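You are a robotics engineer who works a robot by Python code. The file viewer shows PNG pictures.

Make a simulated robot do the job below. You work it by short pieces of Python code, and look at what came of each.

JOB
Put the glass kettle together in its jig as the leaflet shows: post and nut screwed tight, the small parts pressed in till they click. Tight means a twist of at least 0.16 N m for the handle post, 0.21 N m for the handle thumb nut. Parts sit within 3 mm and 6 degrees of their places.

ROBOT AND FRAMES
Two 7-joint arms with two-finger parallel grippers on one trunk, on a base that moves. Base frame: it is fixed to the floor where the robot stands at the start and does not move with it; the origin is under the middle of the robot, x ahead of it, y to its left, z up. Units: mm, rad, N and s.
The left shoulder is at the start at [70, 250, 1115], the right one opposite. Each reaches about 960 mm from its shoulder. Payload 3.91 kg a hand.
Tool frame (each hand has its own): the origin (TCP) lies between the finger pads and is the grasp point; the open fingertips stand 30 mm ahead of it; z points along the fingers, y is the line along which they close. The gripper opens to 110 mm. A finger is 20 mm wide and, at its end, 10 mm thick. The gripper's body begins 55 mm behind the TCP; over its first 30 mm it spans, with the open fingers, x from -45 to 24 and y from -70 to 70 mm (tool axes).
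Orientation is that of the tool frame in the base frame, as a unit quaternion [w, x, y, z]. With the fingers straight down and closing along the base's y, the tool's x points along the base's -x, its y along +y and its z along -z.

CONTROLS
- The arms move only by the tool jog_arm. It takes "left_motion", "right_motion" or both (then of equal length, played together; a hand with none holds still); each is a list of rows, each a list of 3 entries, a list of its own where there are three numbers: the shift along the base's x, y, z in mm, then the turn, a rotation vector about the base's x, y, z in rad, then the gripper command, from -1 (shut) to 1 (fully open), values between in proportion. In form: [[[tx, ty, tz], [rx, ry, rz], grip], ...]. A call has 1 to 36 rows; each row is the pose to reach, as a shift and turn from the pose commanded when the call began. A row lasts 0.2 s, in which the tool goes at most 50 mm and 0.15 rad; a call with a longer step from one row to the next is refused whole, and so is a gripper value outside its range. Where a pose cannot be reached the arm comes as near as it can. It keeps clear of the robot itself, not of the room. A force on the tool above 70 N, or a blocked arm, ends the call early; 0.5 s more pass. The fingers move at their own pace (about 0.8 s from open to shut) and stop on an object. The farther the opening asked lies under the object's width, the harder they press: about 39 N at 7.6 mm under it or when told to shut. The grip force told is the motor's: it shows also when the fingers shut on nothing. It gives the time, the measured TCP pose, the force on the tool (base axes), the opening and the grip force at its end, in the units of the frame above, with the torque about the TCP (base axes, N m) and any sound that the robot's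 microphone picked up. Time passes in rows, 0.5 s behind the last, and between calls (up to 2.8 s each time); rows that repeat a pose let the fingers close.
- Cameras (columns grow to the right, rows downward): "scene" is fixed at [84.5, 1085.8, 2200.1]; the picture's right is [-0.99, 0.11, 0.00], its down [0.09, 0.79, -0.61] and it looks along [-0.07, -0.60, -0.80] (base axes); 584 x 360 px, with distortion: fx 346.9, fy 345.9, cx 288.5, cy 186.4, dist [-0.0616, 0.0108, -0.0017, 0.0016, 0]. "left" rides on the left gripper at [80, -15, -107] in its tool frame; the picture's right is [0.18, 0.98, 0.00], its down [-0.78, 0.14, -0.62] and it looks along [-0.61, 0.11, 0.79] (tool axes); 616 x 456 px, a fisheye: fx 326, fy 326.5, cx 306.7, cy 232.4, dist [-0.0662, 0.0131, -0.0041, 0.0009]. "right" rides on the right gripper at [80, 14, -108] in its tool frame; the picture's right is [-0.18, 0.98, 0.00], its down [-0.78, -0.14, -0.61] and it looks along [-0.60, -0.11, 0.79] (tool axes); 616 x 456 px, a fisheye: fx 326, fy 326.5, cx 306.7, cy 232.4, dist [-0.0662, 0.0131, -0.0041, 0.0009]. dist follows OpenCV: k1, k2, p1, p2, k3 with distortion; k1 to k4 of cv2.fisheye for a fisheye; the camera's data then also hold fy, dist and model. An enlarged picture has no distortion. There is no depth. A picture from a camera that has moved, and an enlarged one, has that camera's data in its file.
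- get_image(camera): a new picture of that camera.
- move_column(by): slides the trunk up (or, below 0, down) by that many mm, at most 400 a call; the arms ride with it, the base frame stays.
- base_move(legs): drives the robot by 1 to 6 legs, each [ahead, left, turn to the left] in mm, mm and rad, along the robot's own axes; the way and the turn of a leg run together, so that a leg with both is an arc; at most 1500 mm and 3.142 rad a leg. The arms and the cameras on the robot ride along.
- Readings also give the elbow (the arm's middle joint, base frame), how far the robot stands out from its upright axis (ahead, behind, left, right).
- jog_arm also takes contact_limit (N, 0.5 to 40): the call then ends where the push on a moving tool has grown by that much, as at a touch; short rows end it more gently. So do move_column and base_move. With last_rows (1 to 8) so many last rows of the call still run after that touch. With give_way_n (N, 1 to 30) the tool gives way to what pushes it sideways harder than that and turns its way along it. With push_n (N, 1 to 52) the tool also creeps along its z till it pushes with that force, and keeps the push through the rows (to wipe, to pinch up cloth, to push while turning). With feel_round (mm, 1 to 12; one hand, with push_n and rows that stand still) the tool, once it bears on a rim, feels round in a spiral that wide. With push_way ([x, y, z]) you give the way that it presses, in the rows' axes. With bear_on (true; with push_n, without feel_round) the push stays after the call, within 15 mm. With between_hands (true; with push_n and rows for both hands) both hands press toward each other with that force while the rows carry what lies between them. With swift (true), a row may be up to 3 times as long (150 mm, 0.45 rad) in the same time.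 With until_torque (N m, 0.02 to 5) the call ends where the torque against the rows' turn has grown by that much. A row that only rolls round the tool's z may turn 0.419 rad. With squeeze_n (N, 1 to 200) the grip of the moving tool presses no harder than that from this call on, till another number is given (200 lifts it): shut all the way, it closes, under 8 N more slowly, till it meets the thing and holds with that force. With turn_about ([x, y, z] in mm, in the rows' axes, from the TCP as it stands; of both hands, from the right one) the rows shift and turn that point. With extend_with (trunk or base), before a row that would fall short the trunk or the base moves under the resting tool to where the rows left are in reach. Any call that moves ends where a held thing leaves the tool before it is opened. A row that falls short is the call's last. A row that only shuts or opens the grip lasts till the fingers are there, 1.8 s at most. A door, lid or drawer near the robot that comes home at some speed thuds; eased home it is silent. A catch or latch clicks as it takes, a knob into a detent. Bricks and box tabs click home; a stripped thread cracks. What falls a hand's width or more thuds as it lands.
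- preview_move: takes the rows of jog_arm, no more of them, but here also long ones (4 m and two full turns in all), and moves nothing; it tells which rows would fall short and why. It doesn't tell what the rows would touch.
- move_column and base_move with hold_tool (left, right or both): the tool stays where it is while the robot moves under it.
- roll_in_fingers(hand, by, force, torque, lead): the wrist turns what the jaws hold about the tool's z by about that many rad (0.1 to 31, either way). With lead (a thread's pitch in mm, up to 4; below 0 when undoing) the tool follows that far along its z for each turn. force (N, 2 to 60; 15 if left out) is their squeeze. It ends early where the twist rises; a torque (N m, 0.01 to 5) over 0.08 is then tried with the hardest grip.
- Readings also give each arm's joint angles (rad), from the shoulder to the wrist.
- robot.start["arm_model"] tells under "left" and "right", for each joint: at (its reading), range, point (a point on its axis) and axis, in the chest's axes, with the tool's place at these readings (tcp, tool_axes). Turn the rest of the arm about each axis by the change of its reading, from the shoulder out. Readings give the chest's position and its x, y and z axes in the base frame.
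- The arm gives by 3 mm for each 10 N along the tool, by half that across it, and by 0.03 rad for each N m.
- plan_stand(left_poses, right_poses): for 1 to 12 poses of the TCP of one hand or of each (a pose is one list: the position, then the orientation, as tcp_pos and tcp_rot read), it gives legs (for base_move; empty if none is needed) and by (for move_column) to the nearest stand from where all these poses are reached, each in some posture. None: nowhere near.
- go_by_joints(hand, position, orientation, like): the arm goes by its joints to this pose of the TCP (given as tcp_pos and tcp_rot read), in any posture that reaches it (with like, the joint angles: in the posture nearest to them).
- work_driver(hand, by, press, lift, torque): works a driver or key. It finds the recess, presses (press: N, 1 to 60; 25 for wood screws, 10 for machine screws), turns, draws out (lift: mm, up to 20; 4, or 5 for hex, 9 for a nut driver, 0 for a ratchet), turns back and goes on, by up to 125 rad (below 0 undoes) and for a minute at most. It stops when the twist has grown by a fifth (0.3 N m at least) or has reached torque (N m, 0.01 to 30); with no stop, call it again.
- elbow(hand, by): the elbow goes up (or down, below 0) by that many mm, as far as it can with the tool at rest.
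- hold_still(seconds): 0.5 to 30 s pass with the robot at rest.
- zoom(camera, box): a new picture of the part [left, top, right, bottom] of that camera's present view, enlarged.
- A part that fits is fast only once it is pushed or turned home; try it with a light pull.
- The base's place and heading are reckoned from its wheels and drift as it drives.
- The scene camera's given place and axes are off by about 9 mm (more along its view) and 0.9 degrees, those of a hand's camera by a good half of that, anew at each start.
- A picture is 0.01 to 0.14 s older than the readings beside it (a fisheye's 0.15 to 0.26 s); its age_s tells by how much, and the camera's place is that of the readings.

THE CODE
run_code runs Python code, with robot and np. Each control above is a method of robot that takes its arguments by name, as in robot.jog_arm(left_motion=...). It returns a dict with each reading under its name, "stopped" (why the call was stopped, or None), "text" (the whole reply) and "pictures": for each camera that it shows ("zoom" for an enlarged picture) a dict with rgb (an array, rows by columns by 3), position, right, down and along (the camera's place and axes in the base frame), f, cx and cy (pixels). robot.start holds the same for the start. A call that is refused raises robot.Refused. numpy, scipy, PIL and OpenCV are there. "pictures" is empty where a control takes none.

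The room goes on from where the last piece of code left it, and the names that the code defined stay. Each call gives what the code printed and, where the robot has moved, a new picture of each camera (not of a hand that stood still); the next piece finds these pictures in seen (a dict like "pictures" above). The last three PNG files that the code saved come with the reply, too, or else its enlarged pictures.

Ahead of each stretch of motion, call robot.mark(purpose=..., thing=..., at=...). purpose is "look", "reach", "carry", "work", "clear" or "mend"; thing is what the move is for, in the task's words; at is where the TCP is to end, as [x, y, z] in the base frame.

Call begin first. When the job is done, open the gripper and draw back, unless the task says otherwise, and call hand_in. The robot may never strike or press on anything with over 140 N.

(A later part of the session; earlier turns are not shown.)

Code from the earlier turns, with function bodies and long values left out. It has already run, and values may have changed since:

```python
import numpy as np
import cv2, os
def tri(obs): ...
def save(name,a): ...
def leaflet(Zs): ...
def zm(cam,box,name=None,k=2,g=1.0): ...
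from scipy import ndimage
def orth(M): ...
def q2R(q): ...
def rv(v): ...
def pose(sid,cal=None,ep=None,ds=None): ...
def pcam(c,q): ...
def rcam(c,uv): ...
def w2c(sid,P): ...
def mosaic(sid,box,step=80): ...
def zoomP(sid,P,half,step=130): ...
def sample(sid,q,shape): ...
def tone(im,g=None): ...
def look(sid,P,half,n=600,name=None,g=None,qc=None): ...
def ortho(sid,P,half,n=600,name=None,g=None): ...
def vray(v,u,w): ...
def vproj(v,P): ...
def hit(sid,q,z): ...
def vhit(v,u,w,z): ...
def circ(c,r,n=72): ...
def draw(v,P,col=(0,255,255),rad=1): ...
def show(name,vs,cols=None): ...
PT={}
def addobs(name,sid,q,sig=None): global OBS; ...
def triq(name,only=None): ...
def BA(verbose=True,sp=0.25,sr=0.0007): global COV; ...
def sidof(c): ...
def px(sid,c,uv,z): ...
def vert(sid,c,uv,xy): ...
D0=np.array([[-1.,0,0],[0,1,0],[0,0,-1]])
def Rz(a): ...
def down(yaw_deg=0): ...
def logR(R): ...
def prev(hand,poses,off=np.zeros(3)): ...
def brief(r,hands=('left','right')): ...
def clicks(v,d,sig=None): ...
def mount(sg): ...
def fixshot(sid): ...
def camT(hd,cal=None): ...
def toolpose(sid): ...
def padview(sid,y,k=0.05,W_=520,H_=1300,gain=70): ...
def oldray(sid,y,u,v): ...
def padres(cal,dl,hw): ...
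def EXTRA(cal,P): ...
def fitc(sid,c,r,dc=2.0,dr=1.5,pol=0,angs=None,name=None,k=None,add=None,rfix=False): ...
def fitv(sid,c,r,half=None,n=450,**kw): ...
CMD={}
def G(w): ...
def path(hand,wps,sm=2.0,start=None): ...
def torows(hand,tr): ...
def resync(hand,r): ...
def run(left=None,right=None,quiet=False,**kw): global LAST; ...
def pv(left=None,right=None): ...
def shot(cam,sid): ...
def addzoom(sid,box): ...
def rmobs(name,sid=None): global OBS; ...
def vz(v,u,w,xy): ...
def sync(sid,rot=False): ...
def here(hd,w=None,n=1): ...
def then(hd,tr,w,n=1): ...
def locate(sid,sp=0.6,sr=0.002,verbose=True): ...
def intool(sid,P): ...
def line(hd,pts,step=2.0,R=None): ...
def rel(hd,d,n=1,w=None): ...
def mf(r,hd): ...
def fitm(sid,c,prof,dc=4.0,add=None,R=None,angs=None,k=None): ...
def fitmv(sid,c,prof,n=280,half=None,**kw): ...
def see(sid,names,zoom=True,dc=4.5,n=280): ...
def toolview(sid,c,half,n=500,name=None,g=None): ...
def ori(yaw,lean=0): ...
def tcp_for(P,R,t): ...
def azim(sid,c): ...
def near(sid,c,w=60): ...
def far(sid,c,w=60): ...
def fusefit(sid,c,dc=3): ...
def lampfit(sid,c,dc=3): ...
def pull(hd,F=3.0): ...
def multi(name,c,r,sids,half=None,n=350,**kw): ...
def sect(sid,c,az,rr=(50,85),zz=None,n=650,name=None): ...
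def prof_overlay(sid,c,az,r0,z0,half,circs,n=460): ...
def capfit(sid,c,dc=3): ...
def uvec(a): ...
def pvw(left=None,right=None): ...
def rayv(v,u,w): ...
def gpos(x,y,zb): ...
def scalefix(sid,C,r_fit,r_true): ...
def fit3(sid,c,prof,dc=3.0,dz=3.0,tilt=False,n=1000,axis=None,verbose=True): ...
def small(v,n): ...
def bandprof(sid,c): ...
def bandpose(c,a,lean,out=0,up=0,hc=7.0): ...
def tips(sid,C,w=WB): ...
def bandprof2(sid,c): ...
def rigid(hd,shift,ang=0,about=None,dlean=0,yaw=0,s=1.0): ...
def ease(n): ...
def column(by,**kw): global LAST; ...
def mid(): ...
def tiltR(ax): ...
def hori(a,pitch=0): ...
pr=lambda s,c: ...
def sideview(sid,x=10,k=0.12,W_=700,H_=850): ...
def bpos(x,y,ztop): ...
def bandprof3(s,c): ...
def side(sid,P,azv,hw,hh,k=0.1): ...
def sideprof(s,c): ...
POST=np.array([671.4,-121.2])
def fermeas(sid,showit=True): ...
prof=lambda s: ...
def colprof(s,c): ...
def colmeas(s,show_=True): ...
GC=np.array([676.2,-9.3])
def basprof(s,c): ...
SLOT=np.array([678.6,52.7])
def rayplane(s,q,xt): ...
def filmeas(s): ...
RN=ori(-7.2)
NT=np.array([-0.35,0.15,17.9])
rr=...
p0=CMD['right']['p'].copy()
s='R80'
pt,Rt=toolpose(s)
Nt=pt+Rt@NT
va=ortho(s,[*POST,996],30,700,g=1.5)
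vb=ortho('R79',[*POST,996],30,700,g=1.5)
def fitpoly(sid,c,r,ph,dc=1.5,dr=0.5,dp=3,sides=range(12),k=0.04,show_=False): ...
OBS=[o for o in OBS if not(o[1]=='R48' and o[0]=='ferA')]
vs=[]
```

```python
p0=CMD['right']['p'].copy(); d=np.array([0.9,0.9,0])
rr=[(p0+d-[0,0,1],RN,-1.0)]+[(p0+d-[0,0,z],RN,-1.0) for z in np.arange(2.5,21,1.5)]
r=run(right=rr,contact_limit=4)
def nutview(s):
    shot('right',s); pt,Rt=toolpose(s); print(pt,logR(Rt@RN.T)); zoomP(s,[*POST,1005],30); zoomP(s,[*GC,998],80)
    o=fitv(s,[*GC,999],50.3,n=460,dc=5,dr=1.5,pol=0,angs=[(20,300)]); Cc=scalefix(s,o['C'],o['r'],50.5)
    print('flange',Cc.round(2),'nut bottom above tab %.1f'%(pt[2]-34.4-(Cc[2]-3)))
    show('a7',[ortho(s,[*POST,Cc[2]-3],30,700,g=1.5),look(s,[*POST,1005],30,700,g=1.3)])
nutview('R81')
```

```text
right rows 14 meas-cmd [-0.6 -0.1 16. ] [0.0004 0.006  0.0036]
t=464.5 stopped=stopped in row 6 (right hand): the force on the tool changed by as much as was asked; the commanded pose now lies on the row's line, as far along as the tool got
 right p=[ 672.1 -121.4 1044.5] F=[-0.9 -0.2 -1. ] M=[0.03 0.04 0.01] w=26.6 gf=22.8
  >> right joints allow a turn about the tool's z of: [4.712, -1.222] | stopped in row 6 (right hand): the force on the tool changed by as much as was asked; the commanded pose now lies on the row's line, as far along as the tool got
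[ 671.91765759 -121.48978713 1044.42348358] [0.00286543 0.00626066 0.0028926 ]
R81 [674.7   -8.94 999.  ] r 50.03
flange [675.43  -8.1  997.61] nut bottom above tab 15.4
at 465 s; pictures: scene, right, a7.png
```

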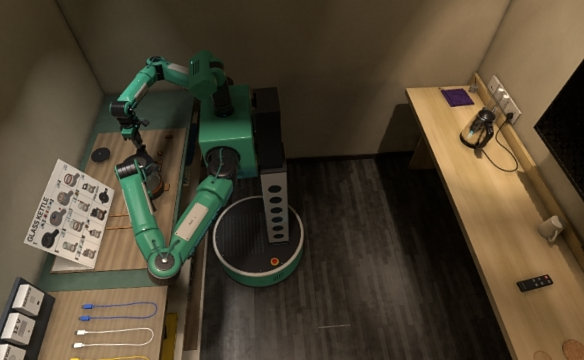

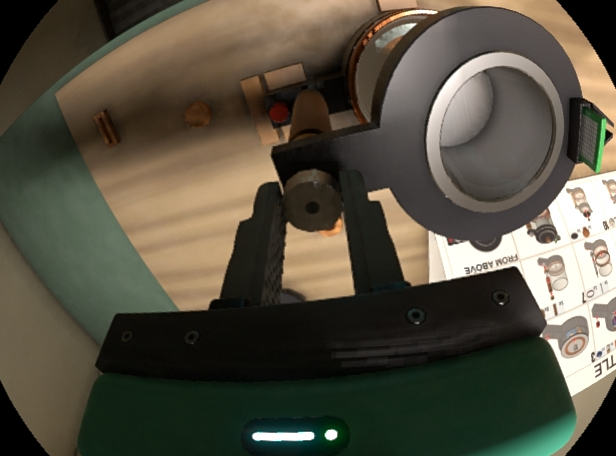

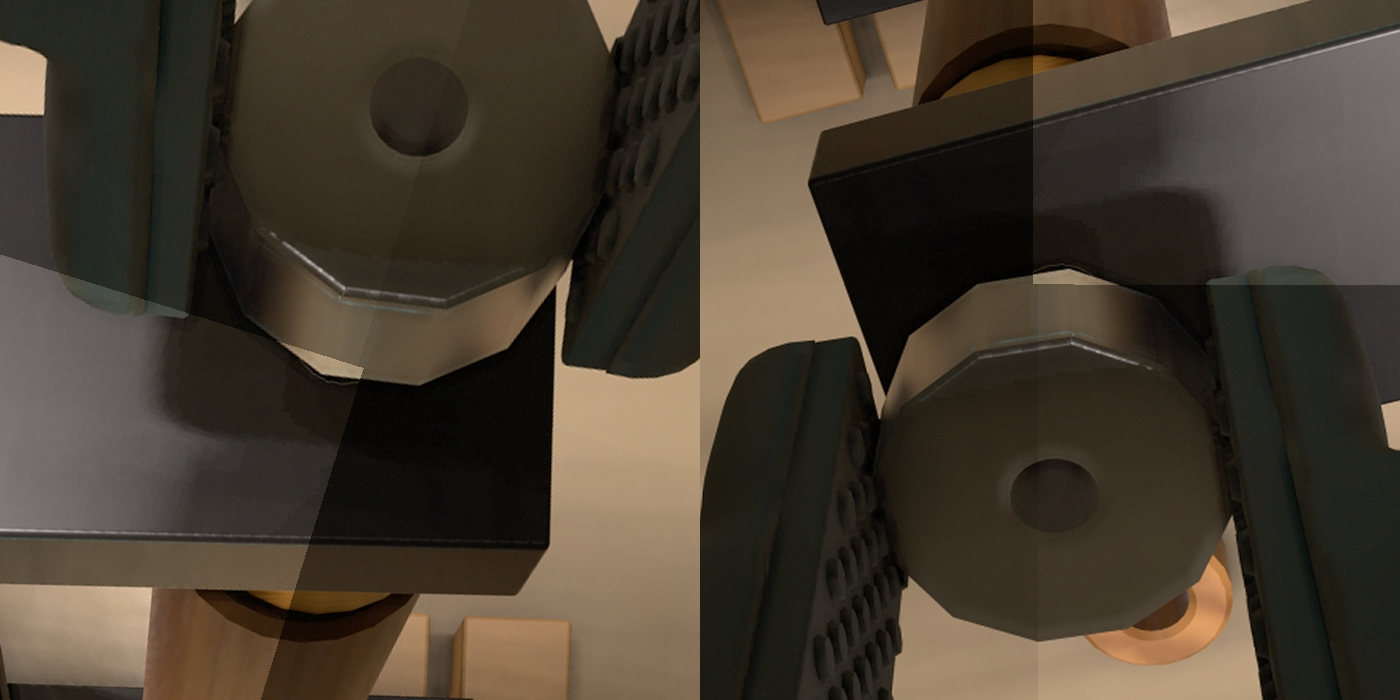

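```python
CMD['right']['R']=RN.copy()
p0=CMD['right']['p'].copy(); d=np.array([0.6,-0.3,0])
rr=[(p0+d,RN,-1.0)]*2+[(p0+d-[0,0,z],RN,-1.0) for z in np.arange(1.0,16,1.3)]
r=run(right=rr,contact_limit=4)
nutview('R82')
```

```text
right rows 14 meas-cmd [ 0.9 -1.2 16.3] [0.0004 0.006  0.0036]
t=466.1 stopped=stopped in row 5 (right hand): the force on the tool changed by as much as was asked; the commanded pose now lies on the row's line, as far along as the tool got
 right p=[ 673.6 -122.9 1045.5] F=[-0.1  0.8  0.9] M=[ 0.02  0.03 -0.01] w=26.6 gf=23.4
  >> right joints allow a turn about the tool's z of: [4.712, -1.222] | stopped in row 5 (right hand): the force on the tool changed by as much as was asked; the commanded pose now lies on the row's line, as far along as the tool got
[ 672.76554855 -122.48273123 1045.26831364] [0.000641   0.0070964  0.00229378]
R82 [674.98  -9.68 999.  ] r 49.96
flange [675.83  -8.69 997.37] nut bottom above tab 16.5
at 466 s; pictures: scene, a7.png
```

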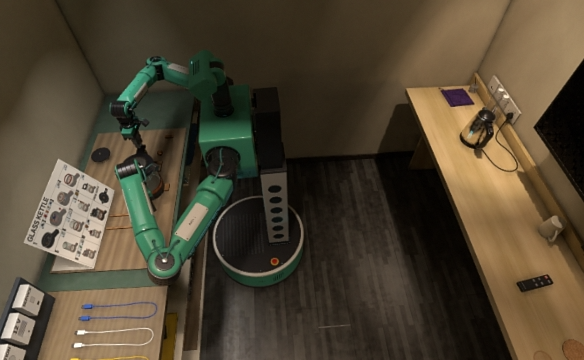

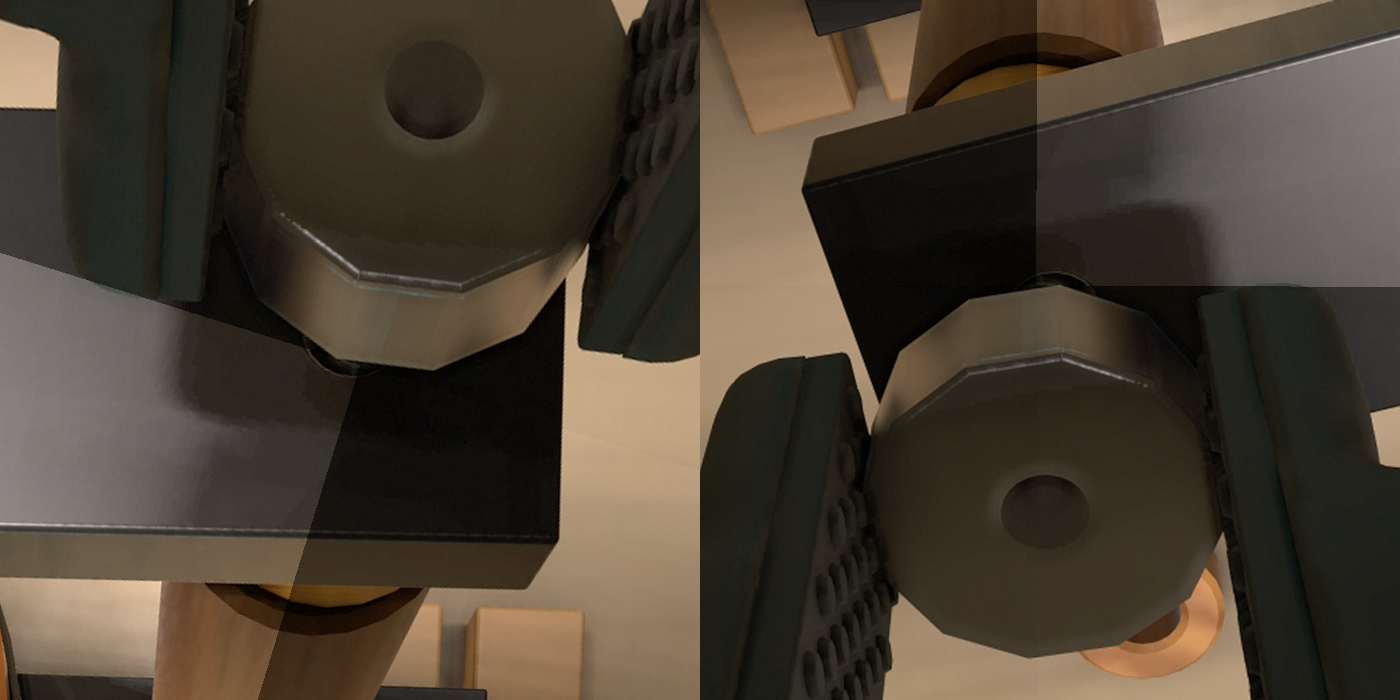

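```python
robot.mark(purpose="work",thing="handle thumb nut",at=[672.5,-122,1033])
r=robot.jog_arm(right_motion=[[[0,0,0],[0,0,0],-1]]*3,push_n=6,feel_round=2); LAST=r; brief(r,['right']); resync('right',r); CMD['right']['R']=RN.copy()
nutview('R83')
```

```text
t=470.8 stopped=stopped in row 3 (right hand): it sank and bears again, or is held from two sides; the commanded pose is now the measured one
 right p=[ 672.3 -123.  1035.5] F=[-0.2  0.7 -1. ] M=[ 0.04 -0.03 -0.01] w=26.6 gf=23.5
  >> right joints allow a turn about the tool's z of: [4.712, -1.222] | the right tool went since the first touch: [-1.8, -0.2, -9.6] | stopped in row 3 (right hand): it sank and bears again, or is held from two sides; the commanded pose is now the measured one
[ 671.27794934 -123.06819186 1034.50152063] [0.00178799 0.00717061 0.00366052]
R83 [674.12 -11.08 999.  ] r 49.58
flange [675.58  -9.41 996.42] nut bottom above tab 6.7
at 471 s; pictures: scene, right, a7.png
```

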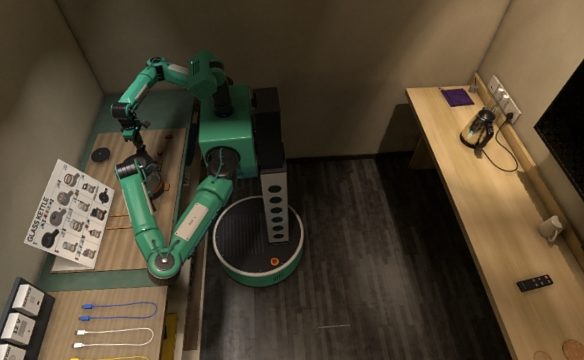

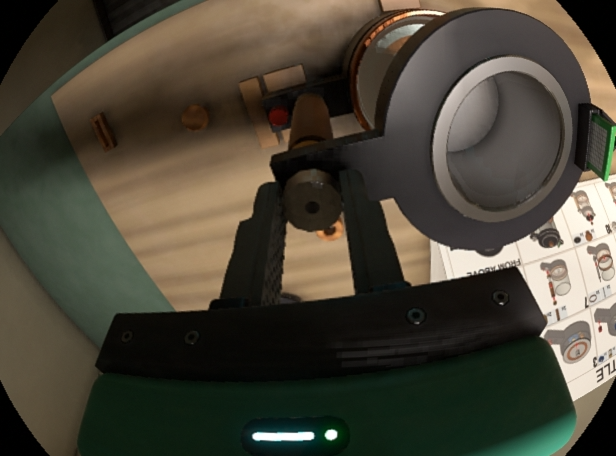

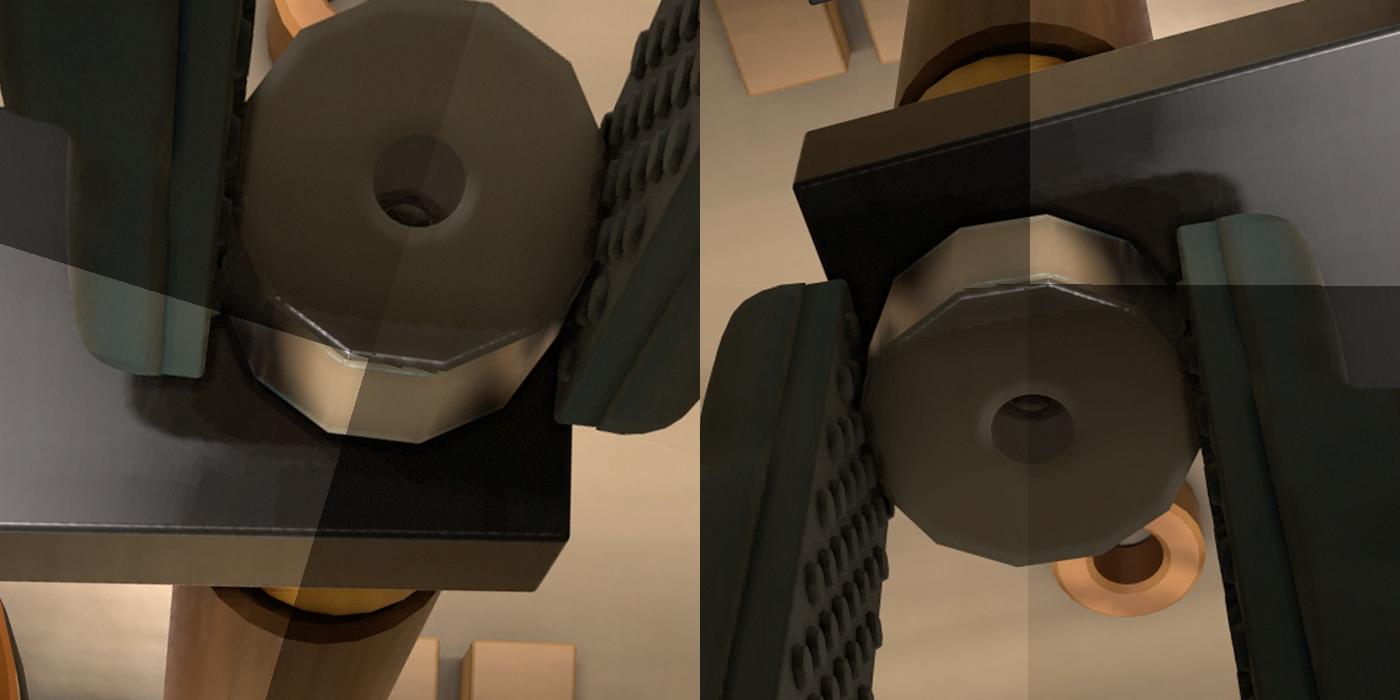

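```python
angs=[0,0.12,0.35,0.65,0.95,1.25,1.55,1.85,2.15,2.45,2.75,3.0,3.14]
try:
    r=robot.jog_arm(right_motion=[[[0,0,0],[0,0,-a],-1] for a in angs],push_n=4,until_torque=0.3,turn_about=[1.7,-0.1,0])
except robot.Refused as e:
    print('refused',e)
    angs=list(np.linspace(0,3.14,23))
    r=robot.jog_arm(right_motion=[[[0,0,0],[0,0,-a],-1] for a in angs],push_n=4,until_torque=0.3,turn_about=[1.7,-0.1,0])
LAST=r; brief(r,['right']); resync('right',r); print(r['right_joint angles'])
s='R84'; shot('right',s); pt,Rt=toolpose(s); print(pt); zoomP(s,[*POST,1005],30); zoomP(s,[*GC,998],80)
o=fitv(s,[*GC,999],50.3,n=460,dc=5,dr=1.5,pol=0); Cc=scalefix(s,o['C'],o['r'],50.5); print(Cc,pt[2]-Cc[2]+3)
show('a7',[ortho(s,[*POST,Cc[2]-3],30,700,g=1.5),look(s,[*POST,1005],30,700,g=1.3)])
```

```text
t=473.8 stopped=None
 right p=[ 675.  -122.1 1036. ] F=[-4.3  1.5  0.9] M=[0.05 0.22 0.01] w=26.6 gf=22.9
  >> right joints allow a turn about the tool's z of: [1.396, -4.363]
[1.548, 0.648, -1.421, 2.005, -1.531, 1.703, 1.477]
[ 674.32245025 -122.4100653  1035.25959775]
R84 [680.39  -9.32 999.  ] r 50.25
[680.04070047  -8.65337371 998.31429788] 39.94529987053875
at 474 s; pictures: scene, right, a7.png
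```

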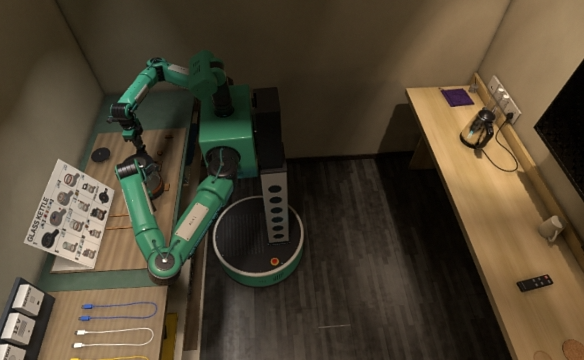

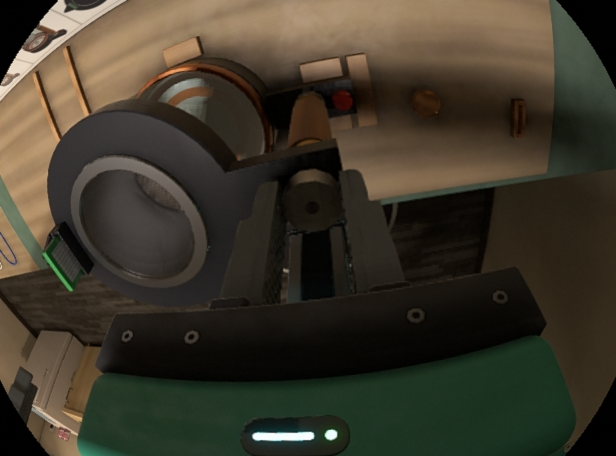

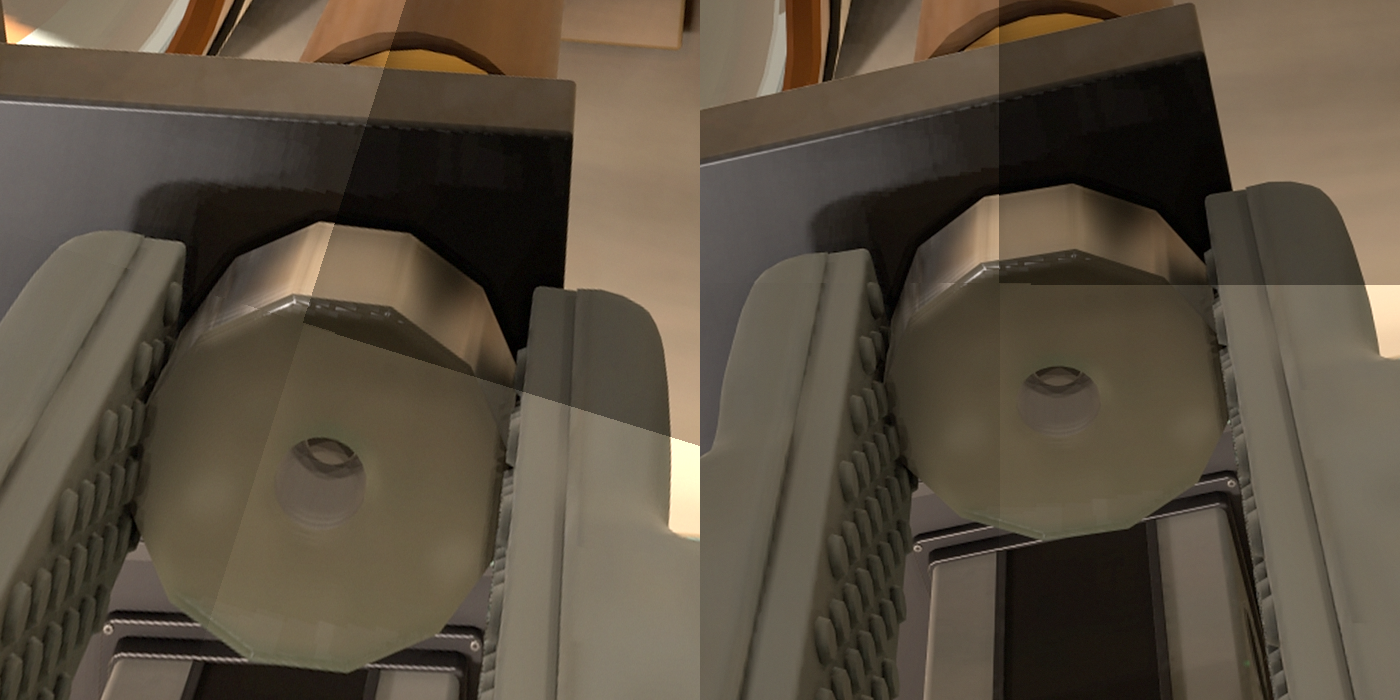

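```python
r=robot.jog_arm(right_motion=[[[-0.6,0.2,0],[0,0,0],G(33)],[[-1.9,0.2,0],[0,0,0],G(33)]],squeeze_n=200); brief(r,['right'])
r=robot.roll_in_fingers(hand='right',by=31,force=15,torque=0.30,lead=1.0); LAST=r; brief(r,['right']); resync('right',r); print(r['right_joint angles'])
def nutview2(s):
    shot('right',s); pt,Rt=toolpose(s); print(pt); zoomP(s,[*POST,1005],30)
    show('a7',[ortho(s,[*POST,995],30,700,g=1.5),look(s,[*POST,1005],30,700,g=1.3)])
nutview2('R85')
```

```text
t=475.8 stopped=None
 right p=[ 672.4 -122.4 1033.6] F=[-0.5 -0.3  0. ] M=[ 0.03 -0.01  0.03] w=33.6 gf=0.0
  >> right joints allow a turn about the tool's z of: [1.396, -4.363]
t=543.1 stopped=None
 right p=[ 672.6 -122.5 1032.3] F=[-0.1 -0.2  0.5] M=[-0.03 -0.03  0.01] w=41.5 gf=0.1
  >> fingers rolled: 19.897 | strokes: 7
[1.311, 0.585, -1.143, 2.011, -1.662, 1.929, 2.538]
[ 672.11756651 -122.2845585  1031.8484949 ]
at 543 s; pictures: scene, right, a7.png
```

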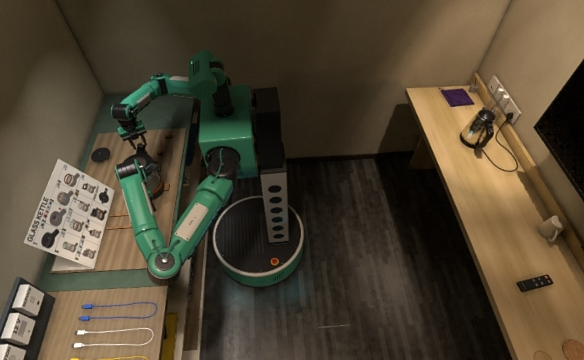

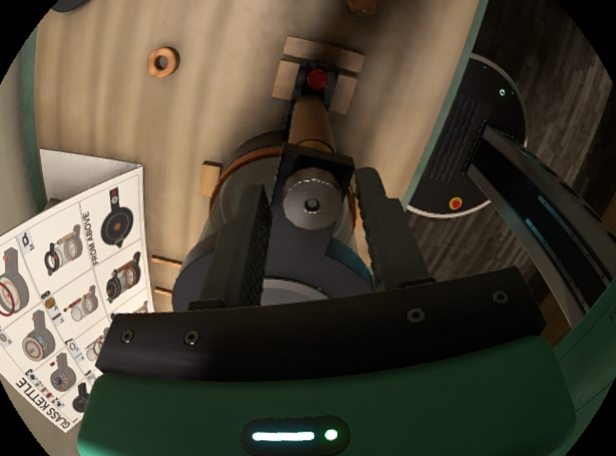

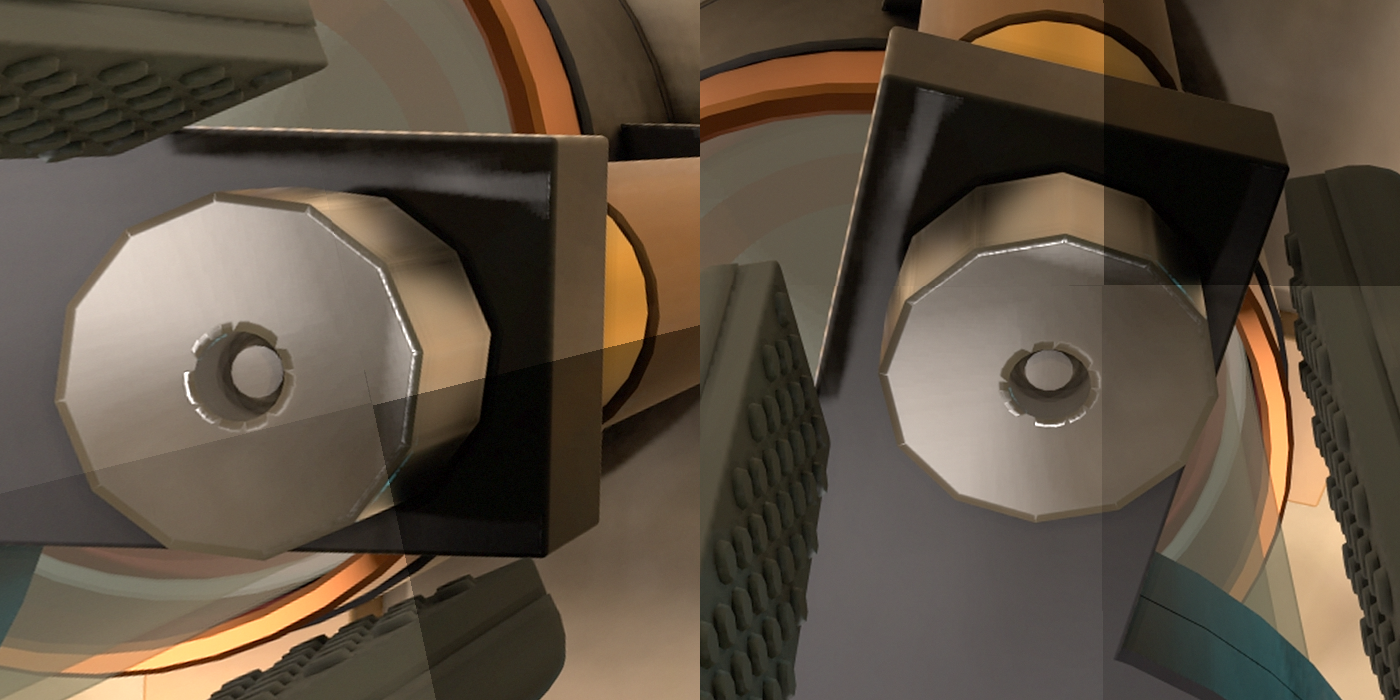

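```python
r=robot.roll_in_fingers(hand='right',by=15,force=15,torque=0.30,lead=1.0); LAST=r; brief(r,['right']); resync('right',r); print(r['right_joint angles'])
nutview2('R86')
```

```text
t=576.4 stopped=the twist at the wrist rose to the torque asked for
 right p=[ 673.2 -121.8 1033.3] F=[ 0.3  0.8 -0.3] M=[0.03 0.   0.  ] w=41.7 gf=0.0
  >> fingers rolled: 5.585 | strokes: 4 | stopped: the twist at the wrist rose to the torque asked for
[1.321, 0.59, -1.152, 2.012, -1.656, 1.918, 1.92]
[ 672.82052096 -122.34473003 1033.25682312]
at 576 s; pictures: scene, right, a7.png
```

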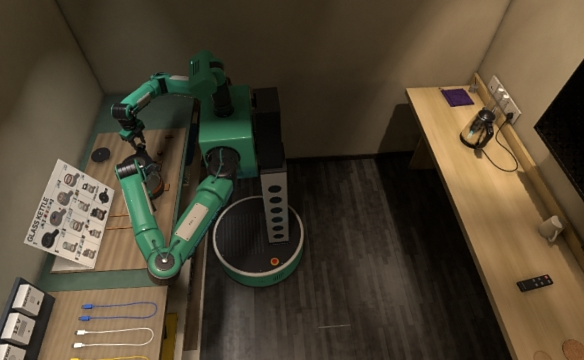

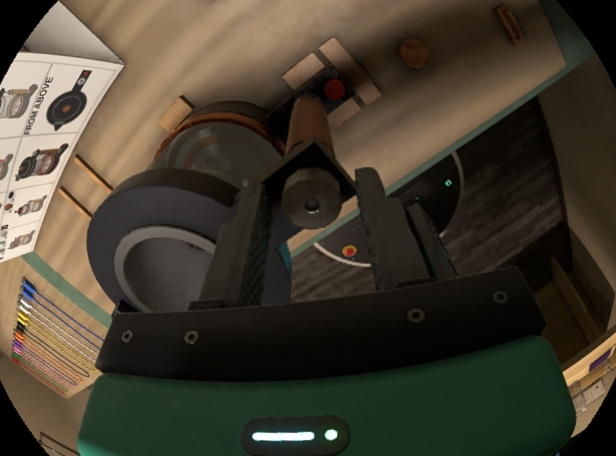

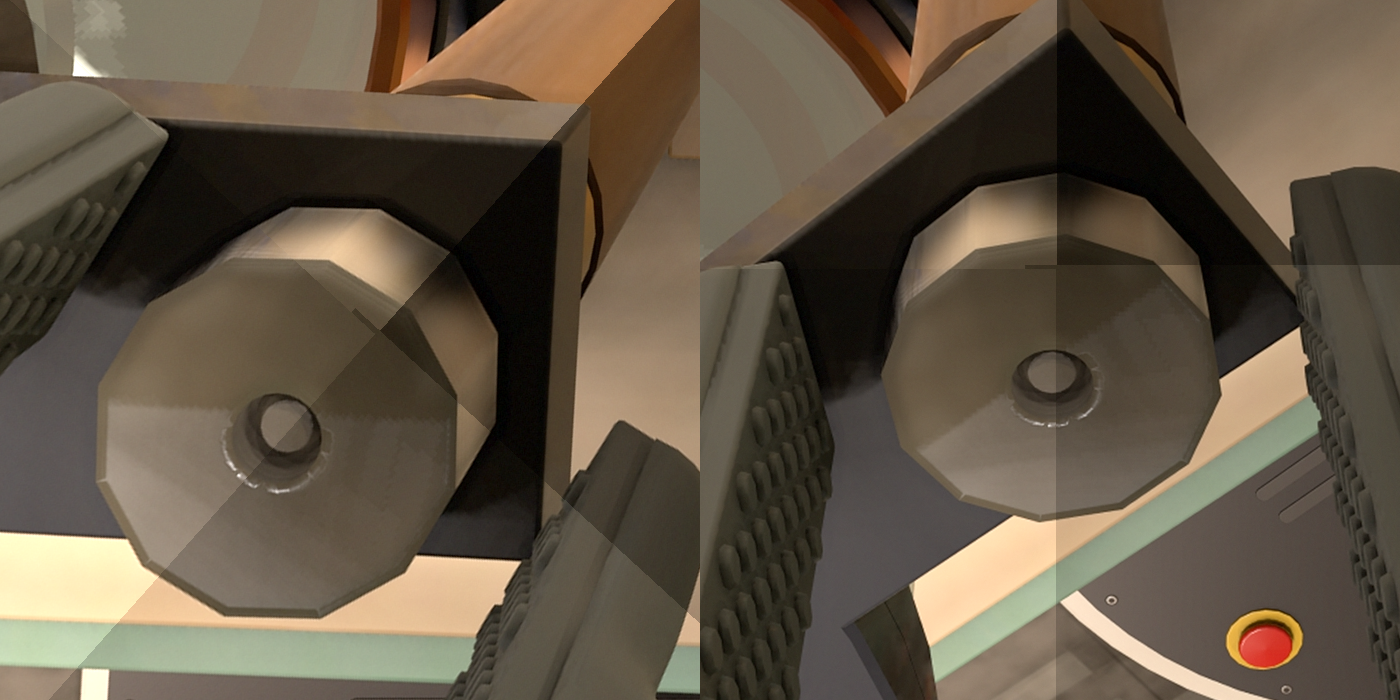

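```python
LID=np.array([976.4,-269.5,825.3])
vs=[side(s_,LID-[0,0,5],azim(s_,LID)+180,62,35,0.18) for s_ in('R47','R1','R7','R11')]
show('a7',[cv2.resize(v,(688,388)) for v in vs],2)
K=PT['knobT']
show('a8',[side(s_,K-[0,0,10],azim(s_,K)+180,22,22,0.1) for s_ in('R48','R66','R77')])
for s_ in('R47','R1','R7','R11','R19'): print(s_,pose(s_)[0].round(0))
```

```text
R47 [ 724. -347. 1027.]
R1 [ 543. -354. 1191.]
R7 [ 687. -218.  965.]
R11 [ 694. -183.  992.]
R19 [ 877. -136. 1103.]
at 576 s; pictures: a7.png, a8.png
```

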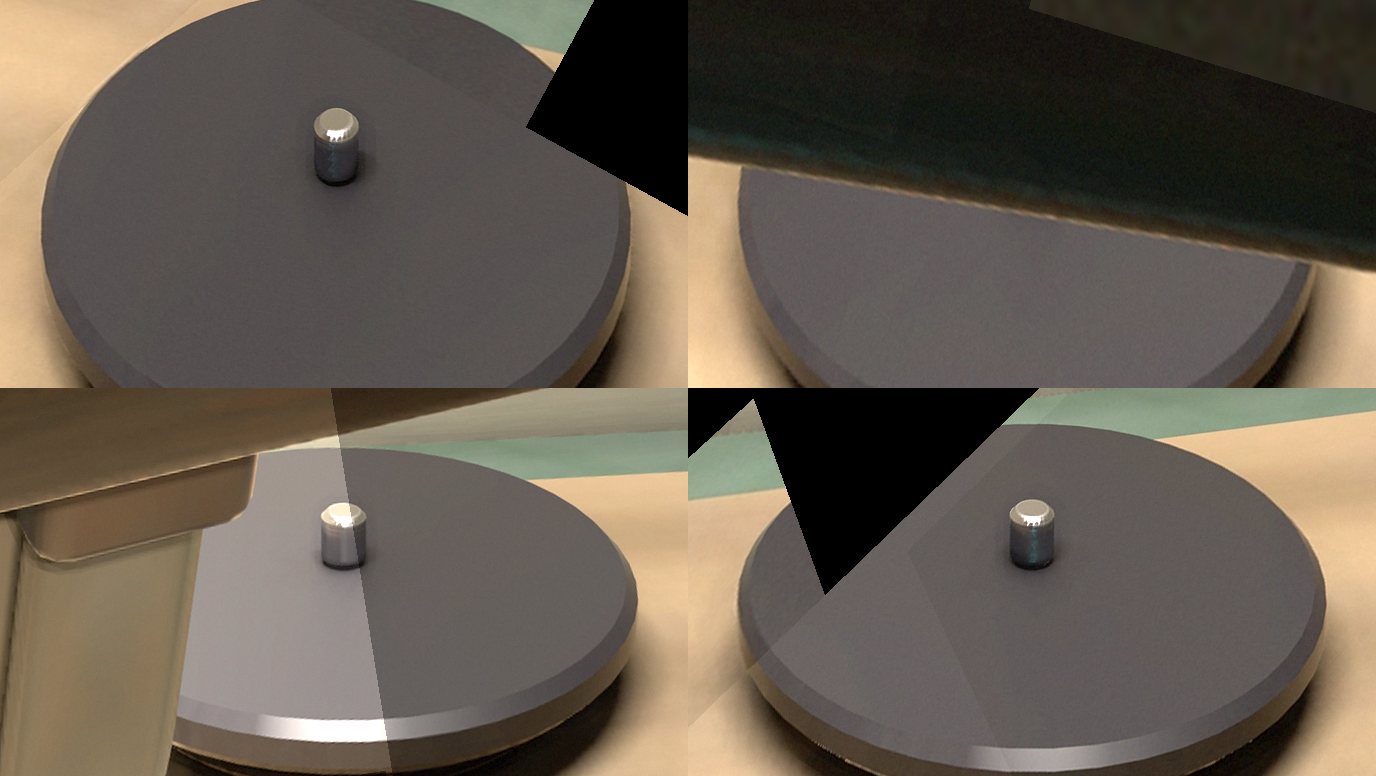

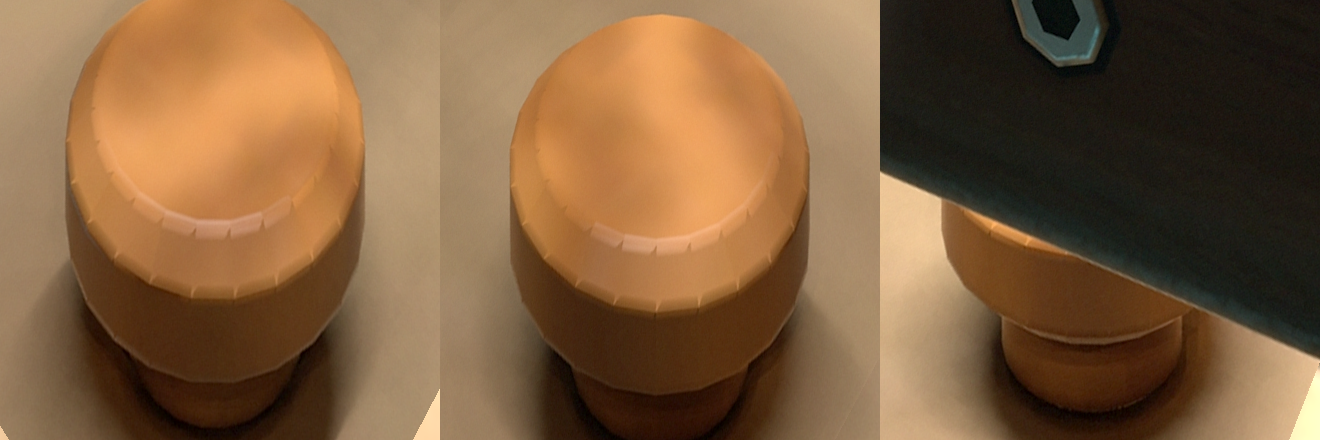

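```python
yaw_now=np.degrees(logR(CMD['right']['R']@D0.T))[2]; print(yaw_now)
CMD['right']['g']=G(41.7)
for s_ in('R47','R7','R11','R19'):
    try: c_=fitc(s_,LID,50,dc=5,dr=1.5,add='lidC',angs=near(s_,LID,100)); print(s_,c_)
    except Exception as e: print(e)
print(triq('lidC'))
p0=CMD['right']['p'].copy(); RLid=ori(-232)
rr=path('right',[(p0+[0,0,30],None,44,14),([800,-200,1050],RLid,90,45),([965,-265,915],RLid,110,42),([975.5,-268.8,885],RLid,110,20),([975.5,-268.8,864],RLid,110,10)])
ok=pv(right=rr); pvw(right=[(p,R) for p,R,g in rr[::2]]+[([975.5,-268.8,845],RLid),([900,-230,1000],RLid),([760,-80,1085],RLid),([676,-9,1075],RLid),([676,-9,1028],RLid)])
```

```text
147.94847143762655
R47 (array([ 972.634375, -269.109375,  825.3     ]), np.float64(51.328125))
R7 (array([ 973.8375  , -269.265625,  825.3     ]), np.float64(49.328125))
R11 (array([ 971.665625, -267.953125,  825.3     ]), np.float64(51.25))
R19 (array([ 976.321875, -266.75    ,  825.3     ]), np.float64(51.453125))
(array([ 976.56002651, -268.77630405,  822.94988588]), {'R47': 0.98, 'R7': 1.38, 'R11': 0.76, 'R19': 1.09})
preview 17 rows: every row is in reach
every row is in reach
at 576 s; pictures: scene
```

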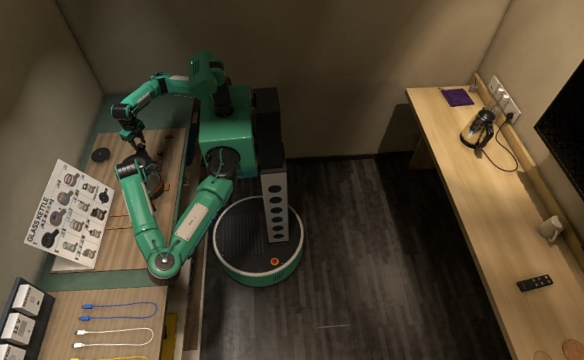

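```python
robot.mark(purpose="reach",thing="lid",at=[975.5,-268.8,846])
r=run(right=rr); print(r['right_joint angles'],r['right_elbow'],r['chest position'])
s='R87'; shot('right',s); pt,Rt=toolpose(s); print(pt,logR(Rt@RLid.T)); zoomP(s,LID,58)
l1=fitv(s,LID,50,half=62,n=700,dc=5,dr=1.5,pol=0,angs=near(s,LID,75)+far(s,LID,30)); print(intool(s,l1['C']))
st=fitv(s,LID+[0,0,9],2.8,half=12,n=700,dc=5,dr=0.4,pol=0); print(intool(s,st['C']))
show('a7',[l1,st])
```

```text
right rows 17 meas-cmd [ 0.1 -0.1  1.5] [ 0.0036  0.0027 -0.0036]
t=581.0 stopped=None
 right p=[ 975.6 -268.9  865.5] F=[0.1 0.6 0.1] M=[-0.01  0.01 -0.03] w=108.6 gf=0.1
  >> right joints allow a turn about the tool's z of: [1.745, -4.189]
[1.354, 0.347, -1.433, 0.679, -1.747, 1.45, 1.239] [617.8, -369.3, 1106.3] [178.8, -0.8, 1184.8]
[ 975.38915605 -269.08353263  865.13009692] [ 0.00030874  0.00100543 -0.00186215]
R87 [ 975.7  -268.86  825.3 ] r 50.39
[ 0.04642623 -0.40453227 39.829835  ]
R87 [ 975.65 -268.91  834.3 ] r 2.42
[ 0.04687205 -0.33332318 30.82987258]
at 581 s; pictures: scene, right, a7.png
```

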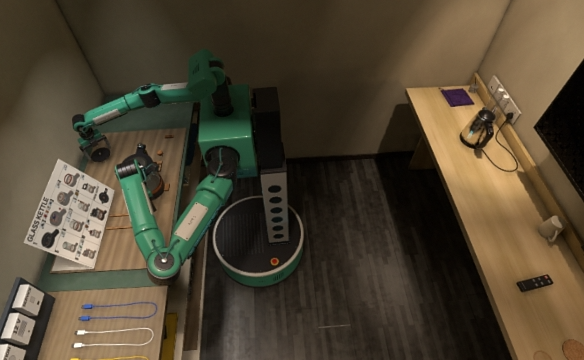

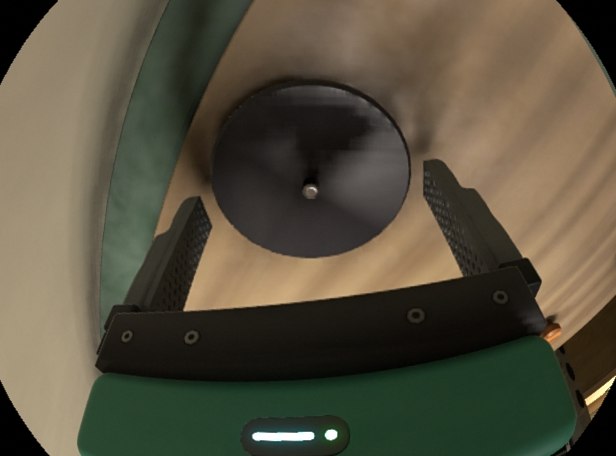

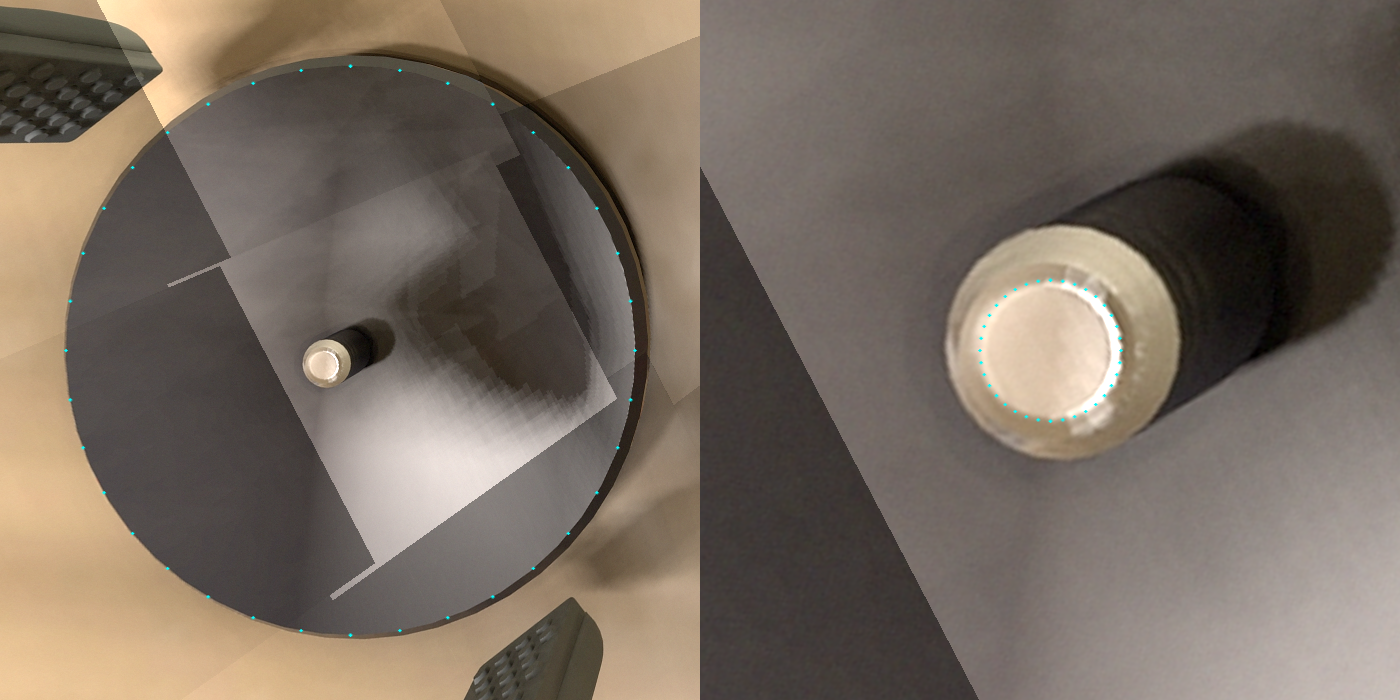

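```python
print(sync('R87'))
p0=CMD['right']['p'].copy(); CMD['right']['g']=1.0
r=run(right=line('right',[p0+[0.5,-0.2,-17.2]],3.0),contact_limit=4)
if not r['stopped']:
    r=run(right=here('right',0),squeeze_n=25)
    robot.mark(purpose="carry",thing="lid",at=[*GC,1028])
    p0=CMD['right']['p'].copy()
    r=run(right=path('right',[(p0+[0,0,22],None,None,7)]))
s='R88'; shot('right',s); pt,Rt=toolpose(s); C=pt+Rt@[0,0,21.5]; zoomP(s,C,58)
l1=fitv(s,C,50,half=62,n=700,dc=3,dr=1.5,pol=0,angs=near(s,C,70)+far(s,C,20)); C1=scalefix(s,l1['C'],l1['r'],50); print(intool(s,C1))
st=fitv(s,C1+[0,0,9],2.4,half=12,n=700,dc=3,dr=0.3,pol=0); print(intool(s,st['C']))
show('a7',[l1,st])
```

```text
[-0.11 -0.28  1.13]
right rows 6 meas-cmd [-0.9 -0.  -0.8] [ 0.0018  0.0036 -0.0036]
t=582.6 stopped=None
 right p=[ 975.  -269.3  847.1] F=[ 0.  -1.2 -0.8] M=[ 0.01 -0.01 -0.02] w=108.6 gf=0.1
  >> right joints allow a turn about the tool's z of: [1.745, -4.189]
right rows 1 meas-cmd [-0.5  1.  -1.5] [-0.0036 -0.0027 -0.0036]
t=583.4 stopped=None
 right p=[ 975.4 -268.3  846.4] F=[-1.4  0.1  0.9] M=[ 0.01 -0.01 -0.07] w=102.5 gf=22.1
  >> right joints allow a turn about the tool's z of: [1.745, -4.189]
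right rows 6 meas-cmd [ 0.7 -0.7  0.4] [-0.0009 -0.0018 -0.0036]
t=585.0 stopped=None
 right p=[ 976.6 -270.   870.3] F=[-0.1  0.3 -0.4] M=[ 0.03 -0.01  0.  ] w=102.5 gf=22.6
  >> right joints allow a turn about the tool's z of: [1.745, -4.189]
R88 [ 976.48 -271.4   847.48] r 49.87
[ 0.7136083  -0.00961101 21.831253  ]
R88 [ 976.39 -271.26  856.15] r 2.38
[ 0.78537844  0.0032595  12.83142141]
at 585 s; pictures: scene, right, a7.png
```

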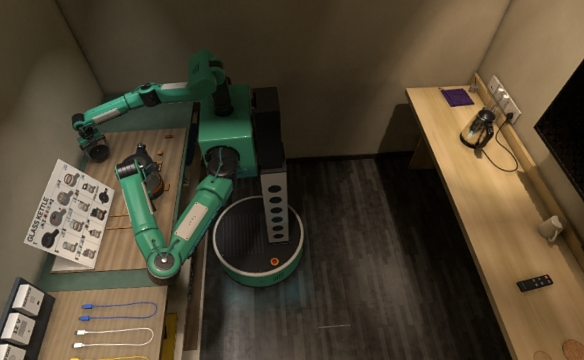

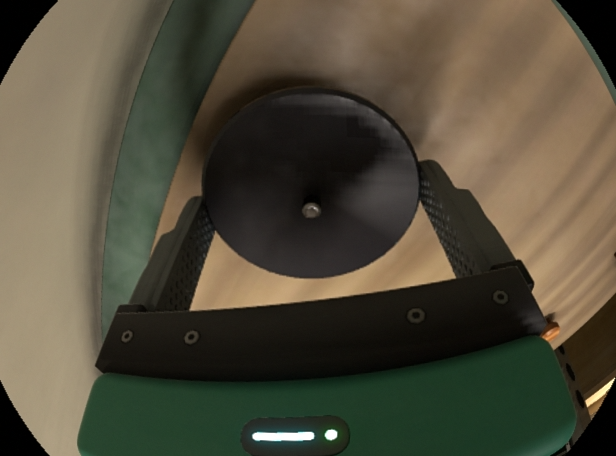

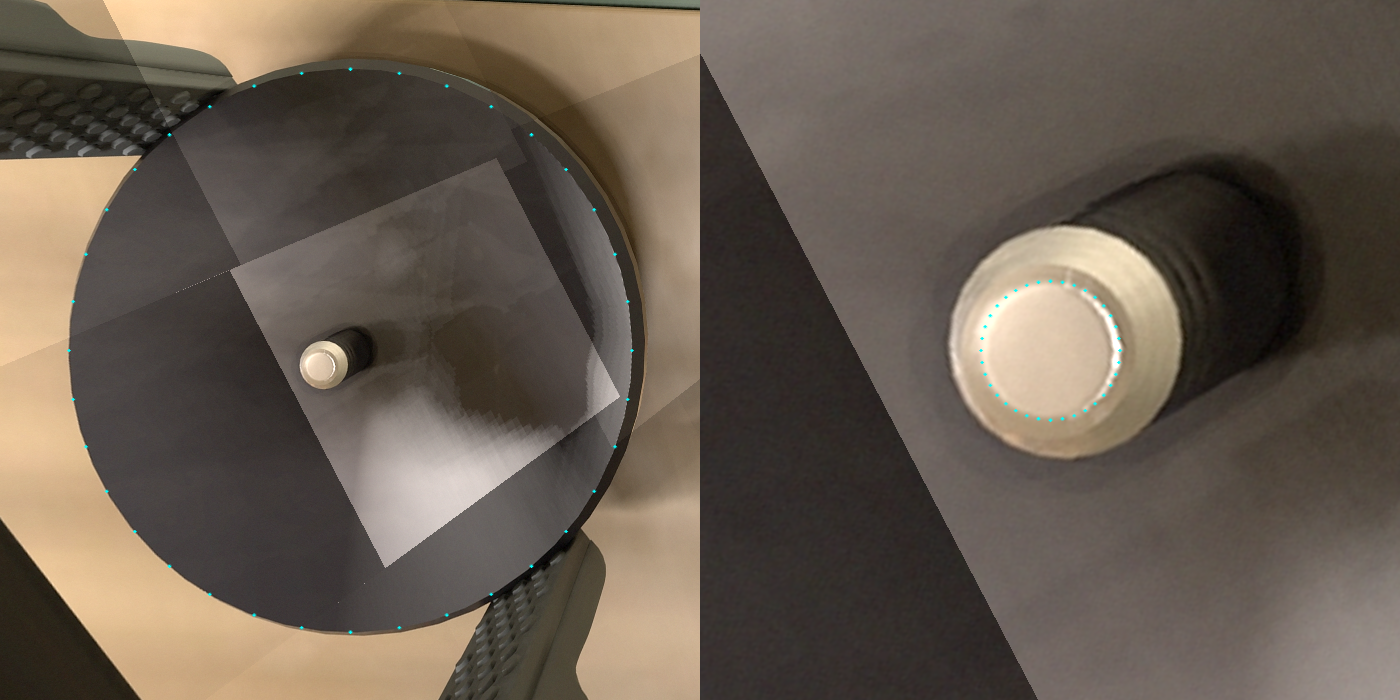

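```python
print(sync('R88'))
LT=np.array([0.7,0,21.8]); tgt=tcp_for([*GC,1021],RLid,LT)
rr=path('right',[([900,-225,1000],None,None,28),([790,-110,1072],None,None,30),(tgt+[10,-10,26],None,None,28),(tgt+[0,0,14],None,None,12),(tgt,None,None,8)],sm=2.5)
if pv(right=rr):
    r=run(right=rr); print(r['right_joint angles'],r['right_elbow'],r['chest position'])
    s='R89'; shot('right',s); pt,Rt=toolpose(s); C=pt+Rt@LT; print(pt,logR(Rt@RLid.T)); zoomP(s,C,58); zoomP(s,[*GC,996],85); zoomP(s,[*POST,1010],22)
    l1=fitv(s,C,50,half=62,n=700,dc=3,dr=1.5,pol=0,angs=near(s,C,70)+far(s,C,20)); C1=scalefix(s,l1['C'],l1['r'],50); print(C1,intool(s,C1))
    show('a7',[l1,ortho(s,[*GC,995],130,700,g=1.4)])
```

```text
[-0.02 -1.33 -0.95]
preview 23 rows: every row is in reach
right rows 23 meas-cmd [-1.2  0.1  0.3] [-0.0036 -0.0027 -0.0036]
t=590.5 stopped=None
 right p=[ 674.6   -8.6 1043.1] F=[-0.9  0.2 -0.3] M=[ 0.   -0.01  0.03] w=102.5 gf=22.5
  >> right joints allow a turn about the tool's z of: [0.524, -5.411]
[1.574, 0.358, -1.438, 1.857, -1.536, 1.698, 2.414] [623.7, -374.0, 1188.5] [177.7, 1.1, 1182.2]
[ 674.6375189    -7.70993684 1042.87393804] [-0.00415995 -0.00409791 -0.00531192]
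R89 [ 675.35  -10.13 1021.08] r 51.55
[ 676.46209293  -12.14367349 1024.84404176] [ 4.51931568  1.27968466 18.05553776]
at 591 s; pictures: scene, right, a7.png
```

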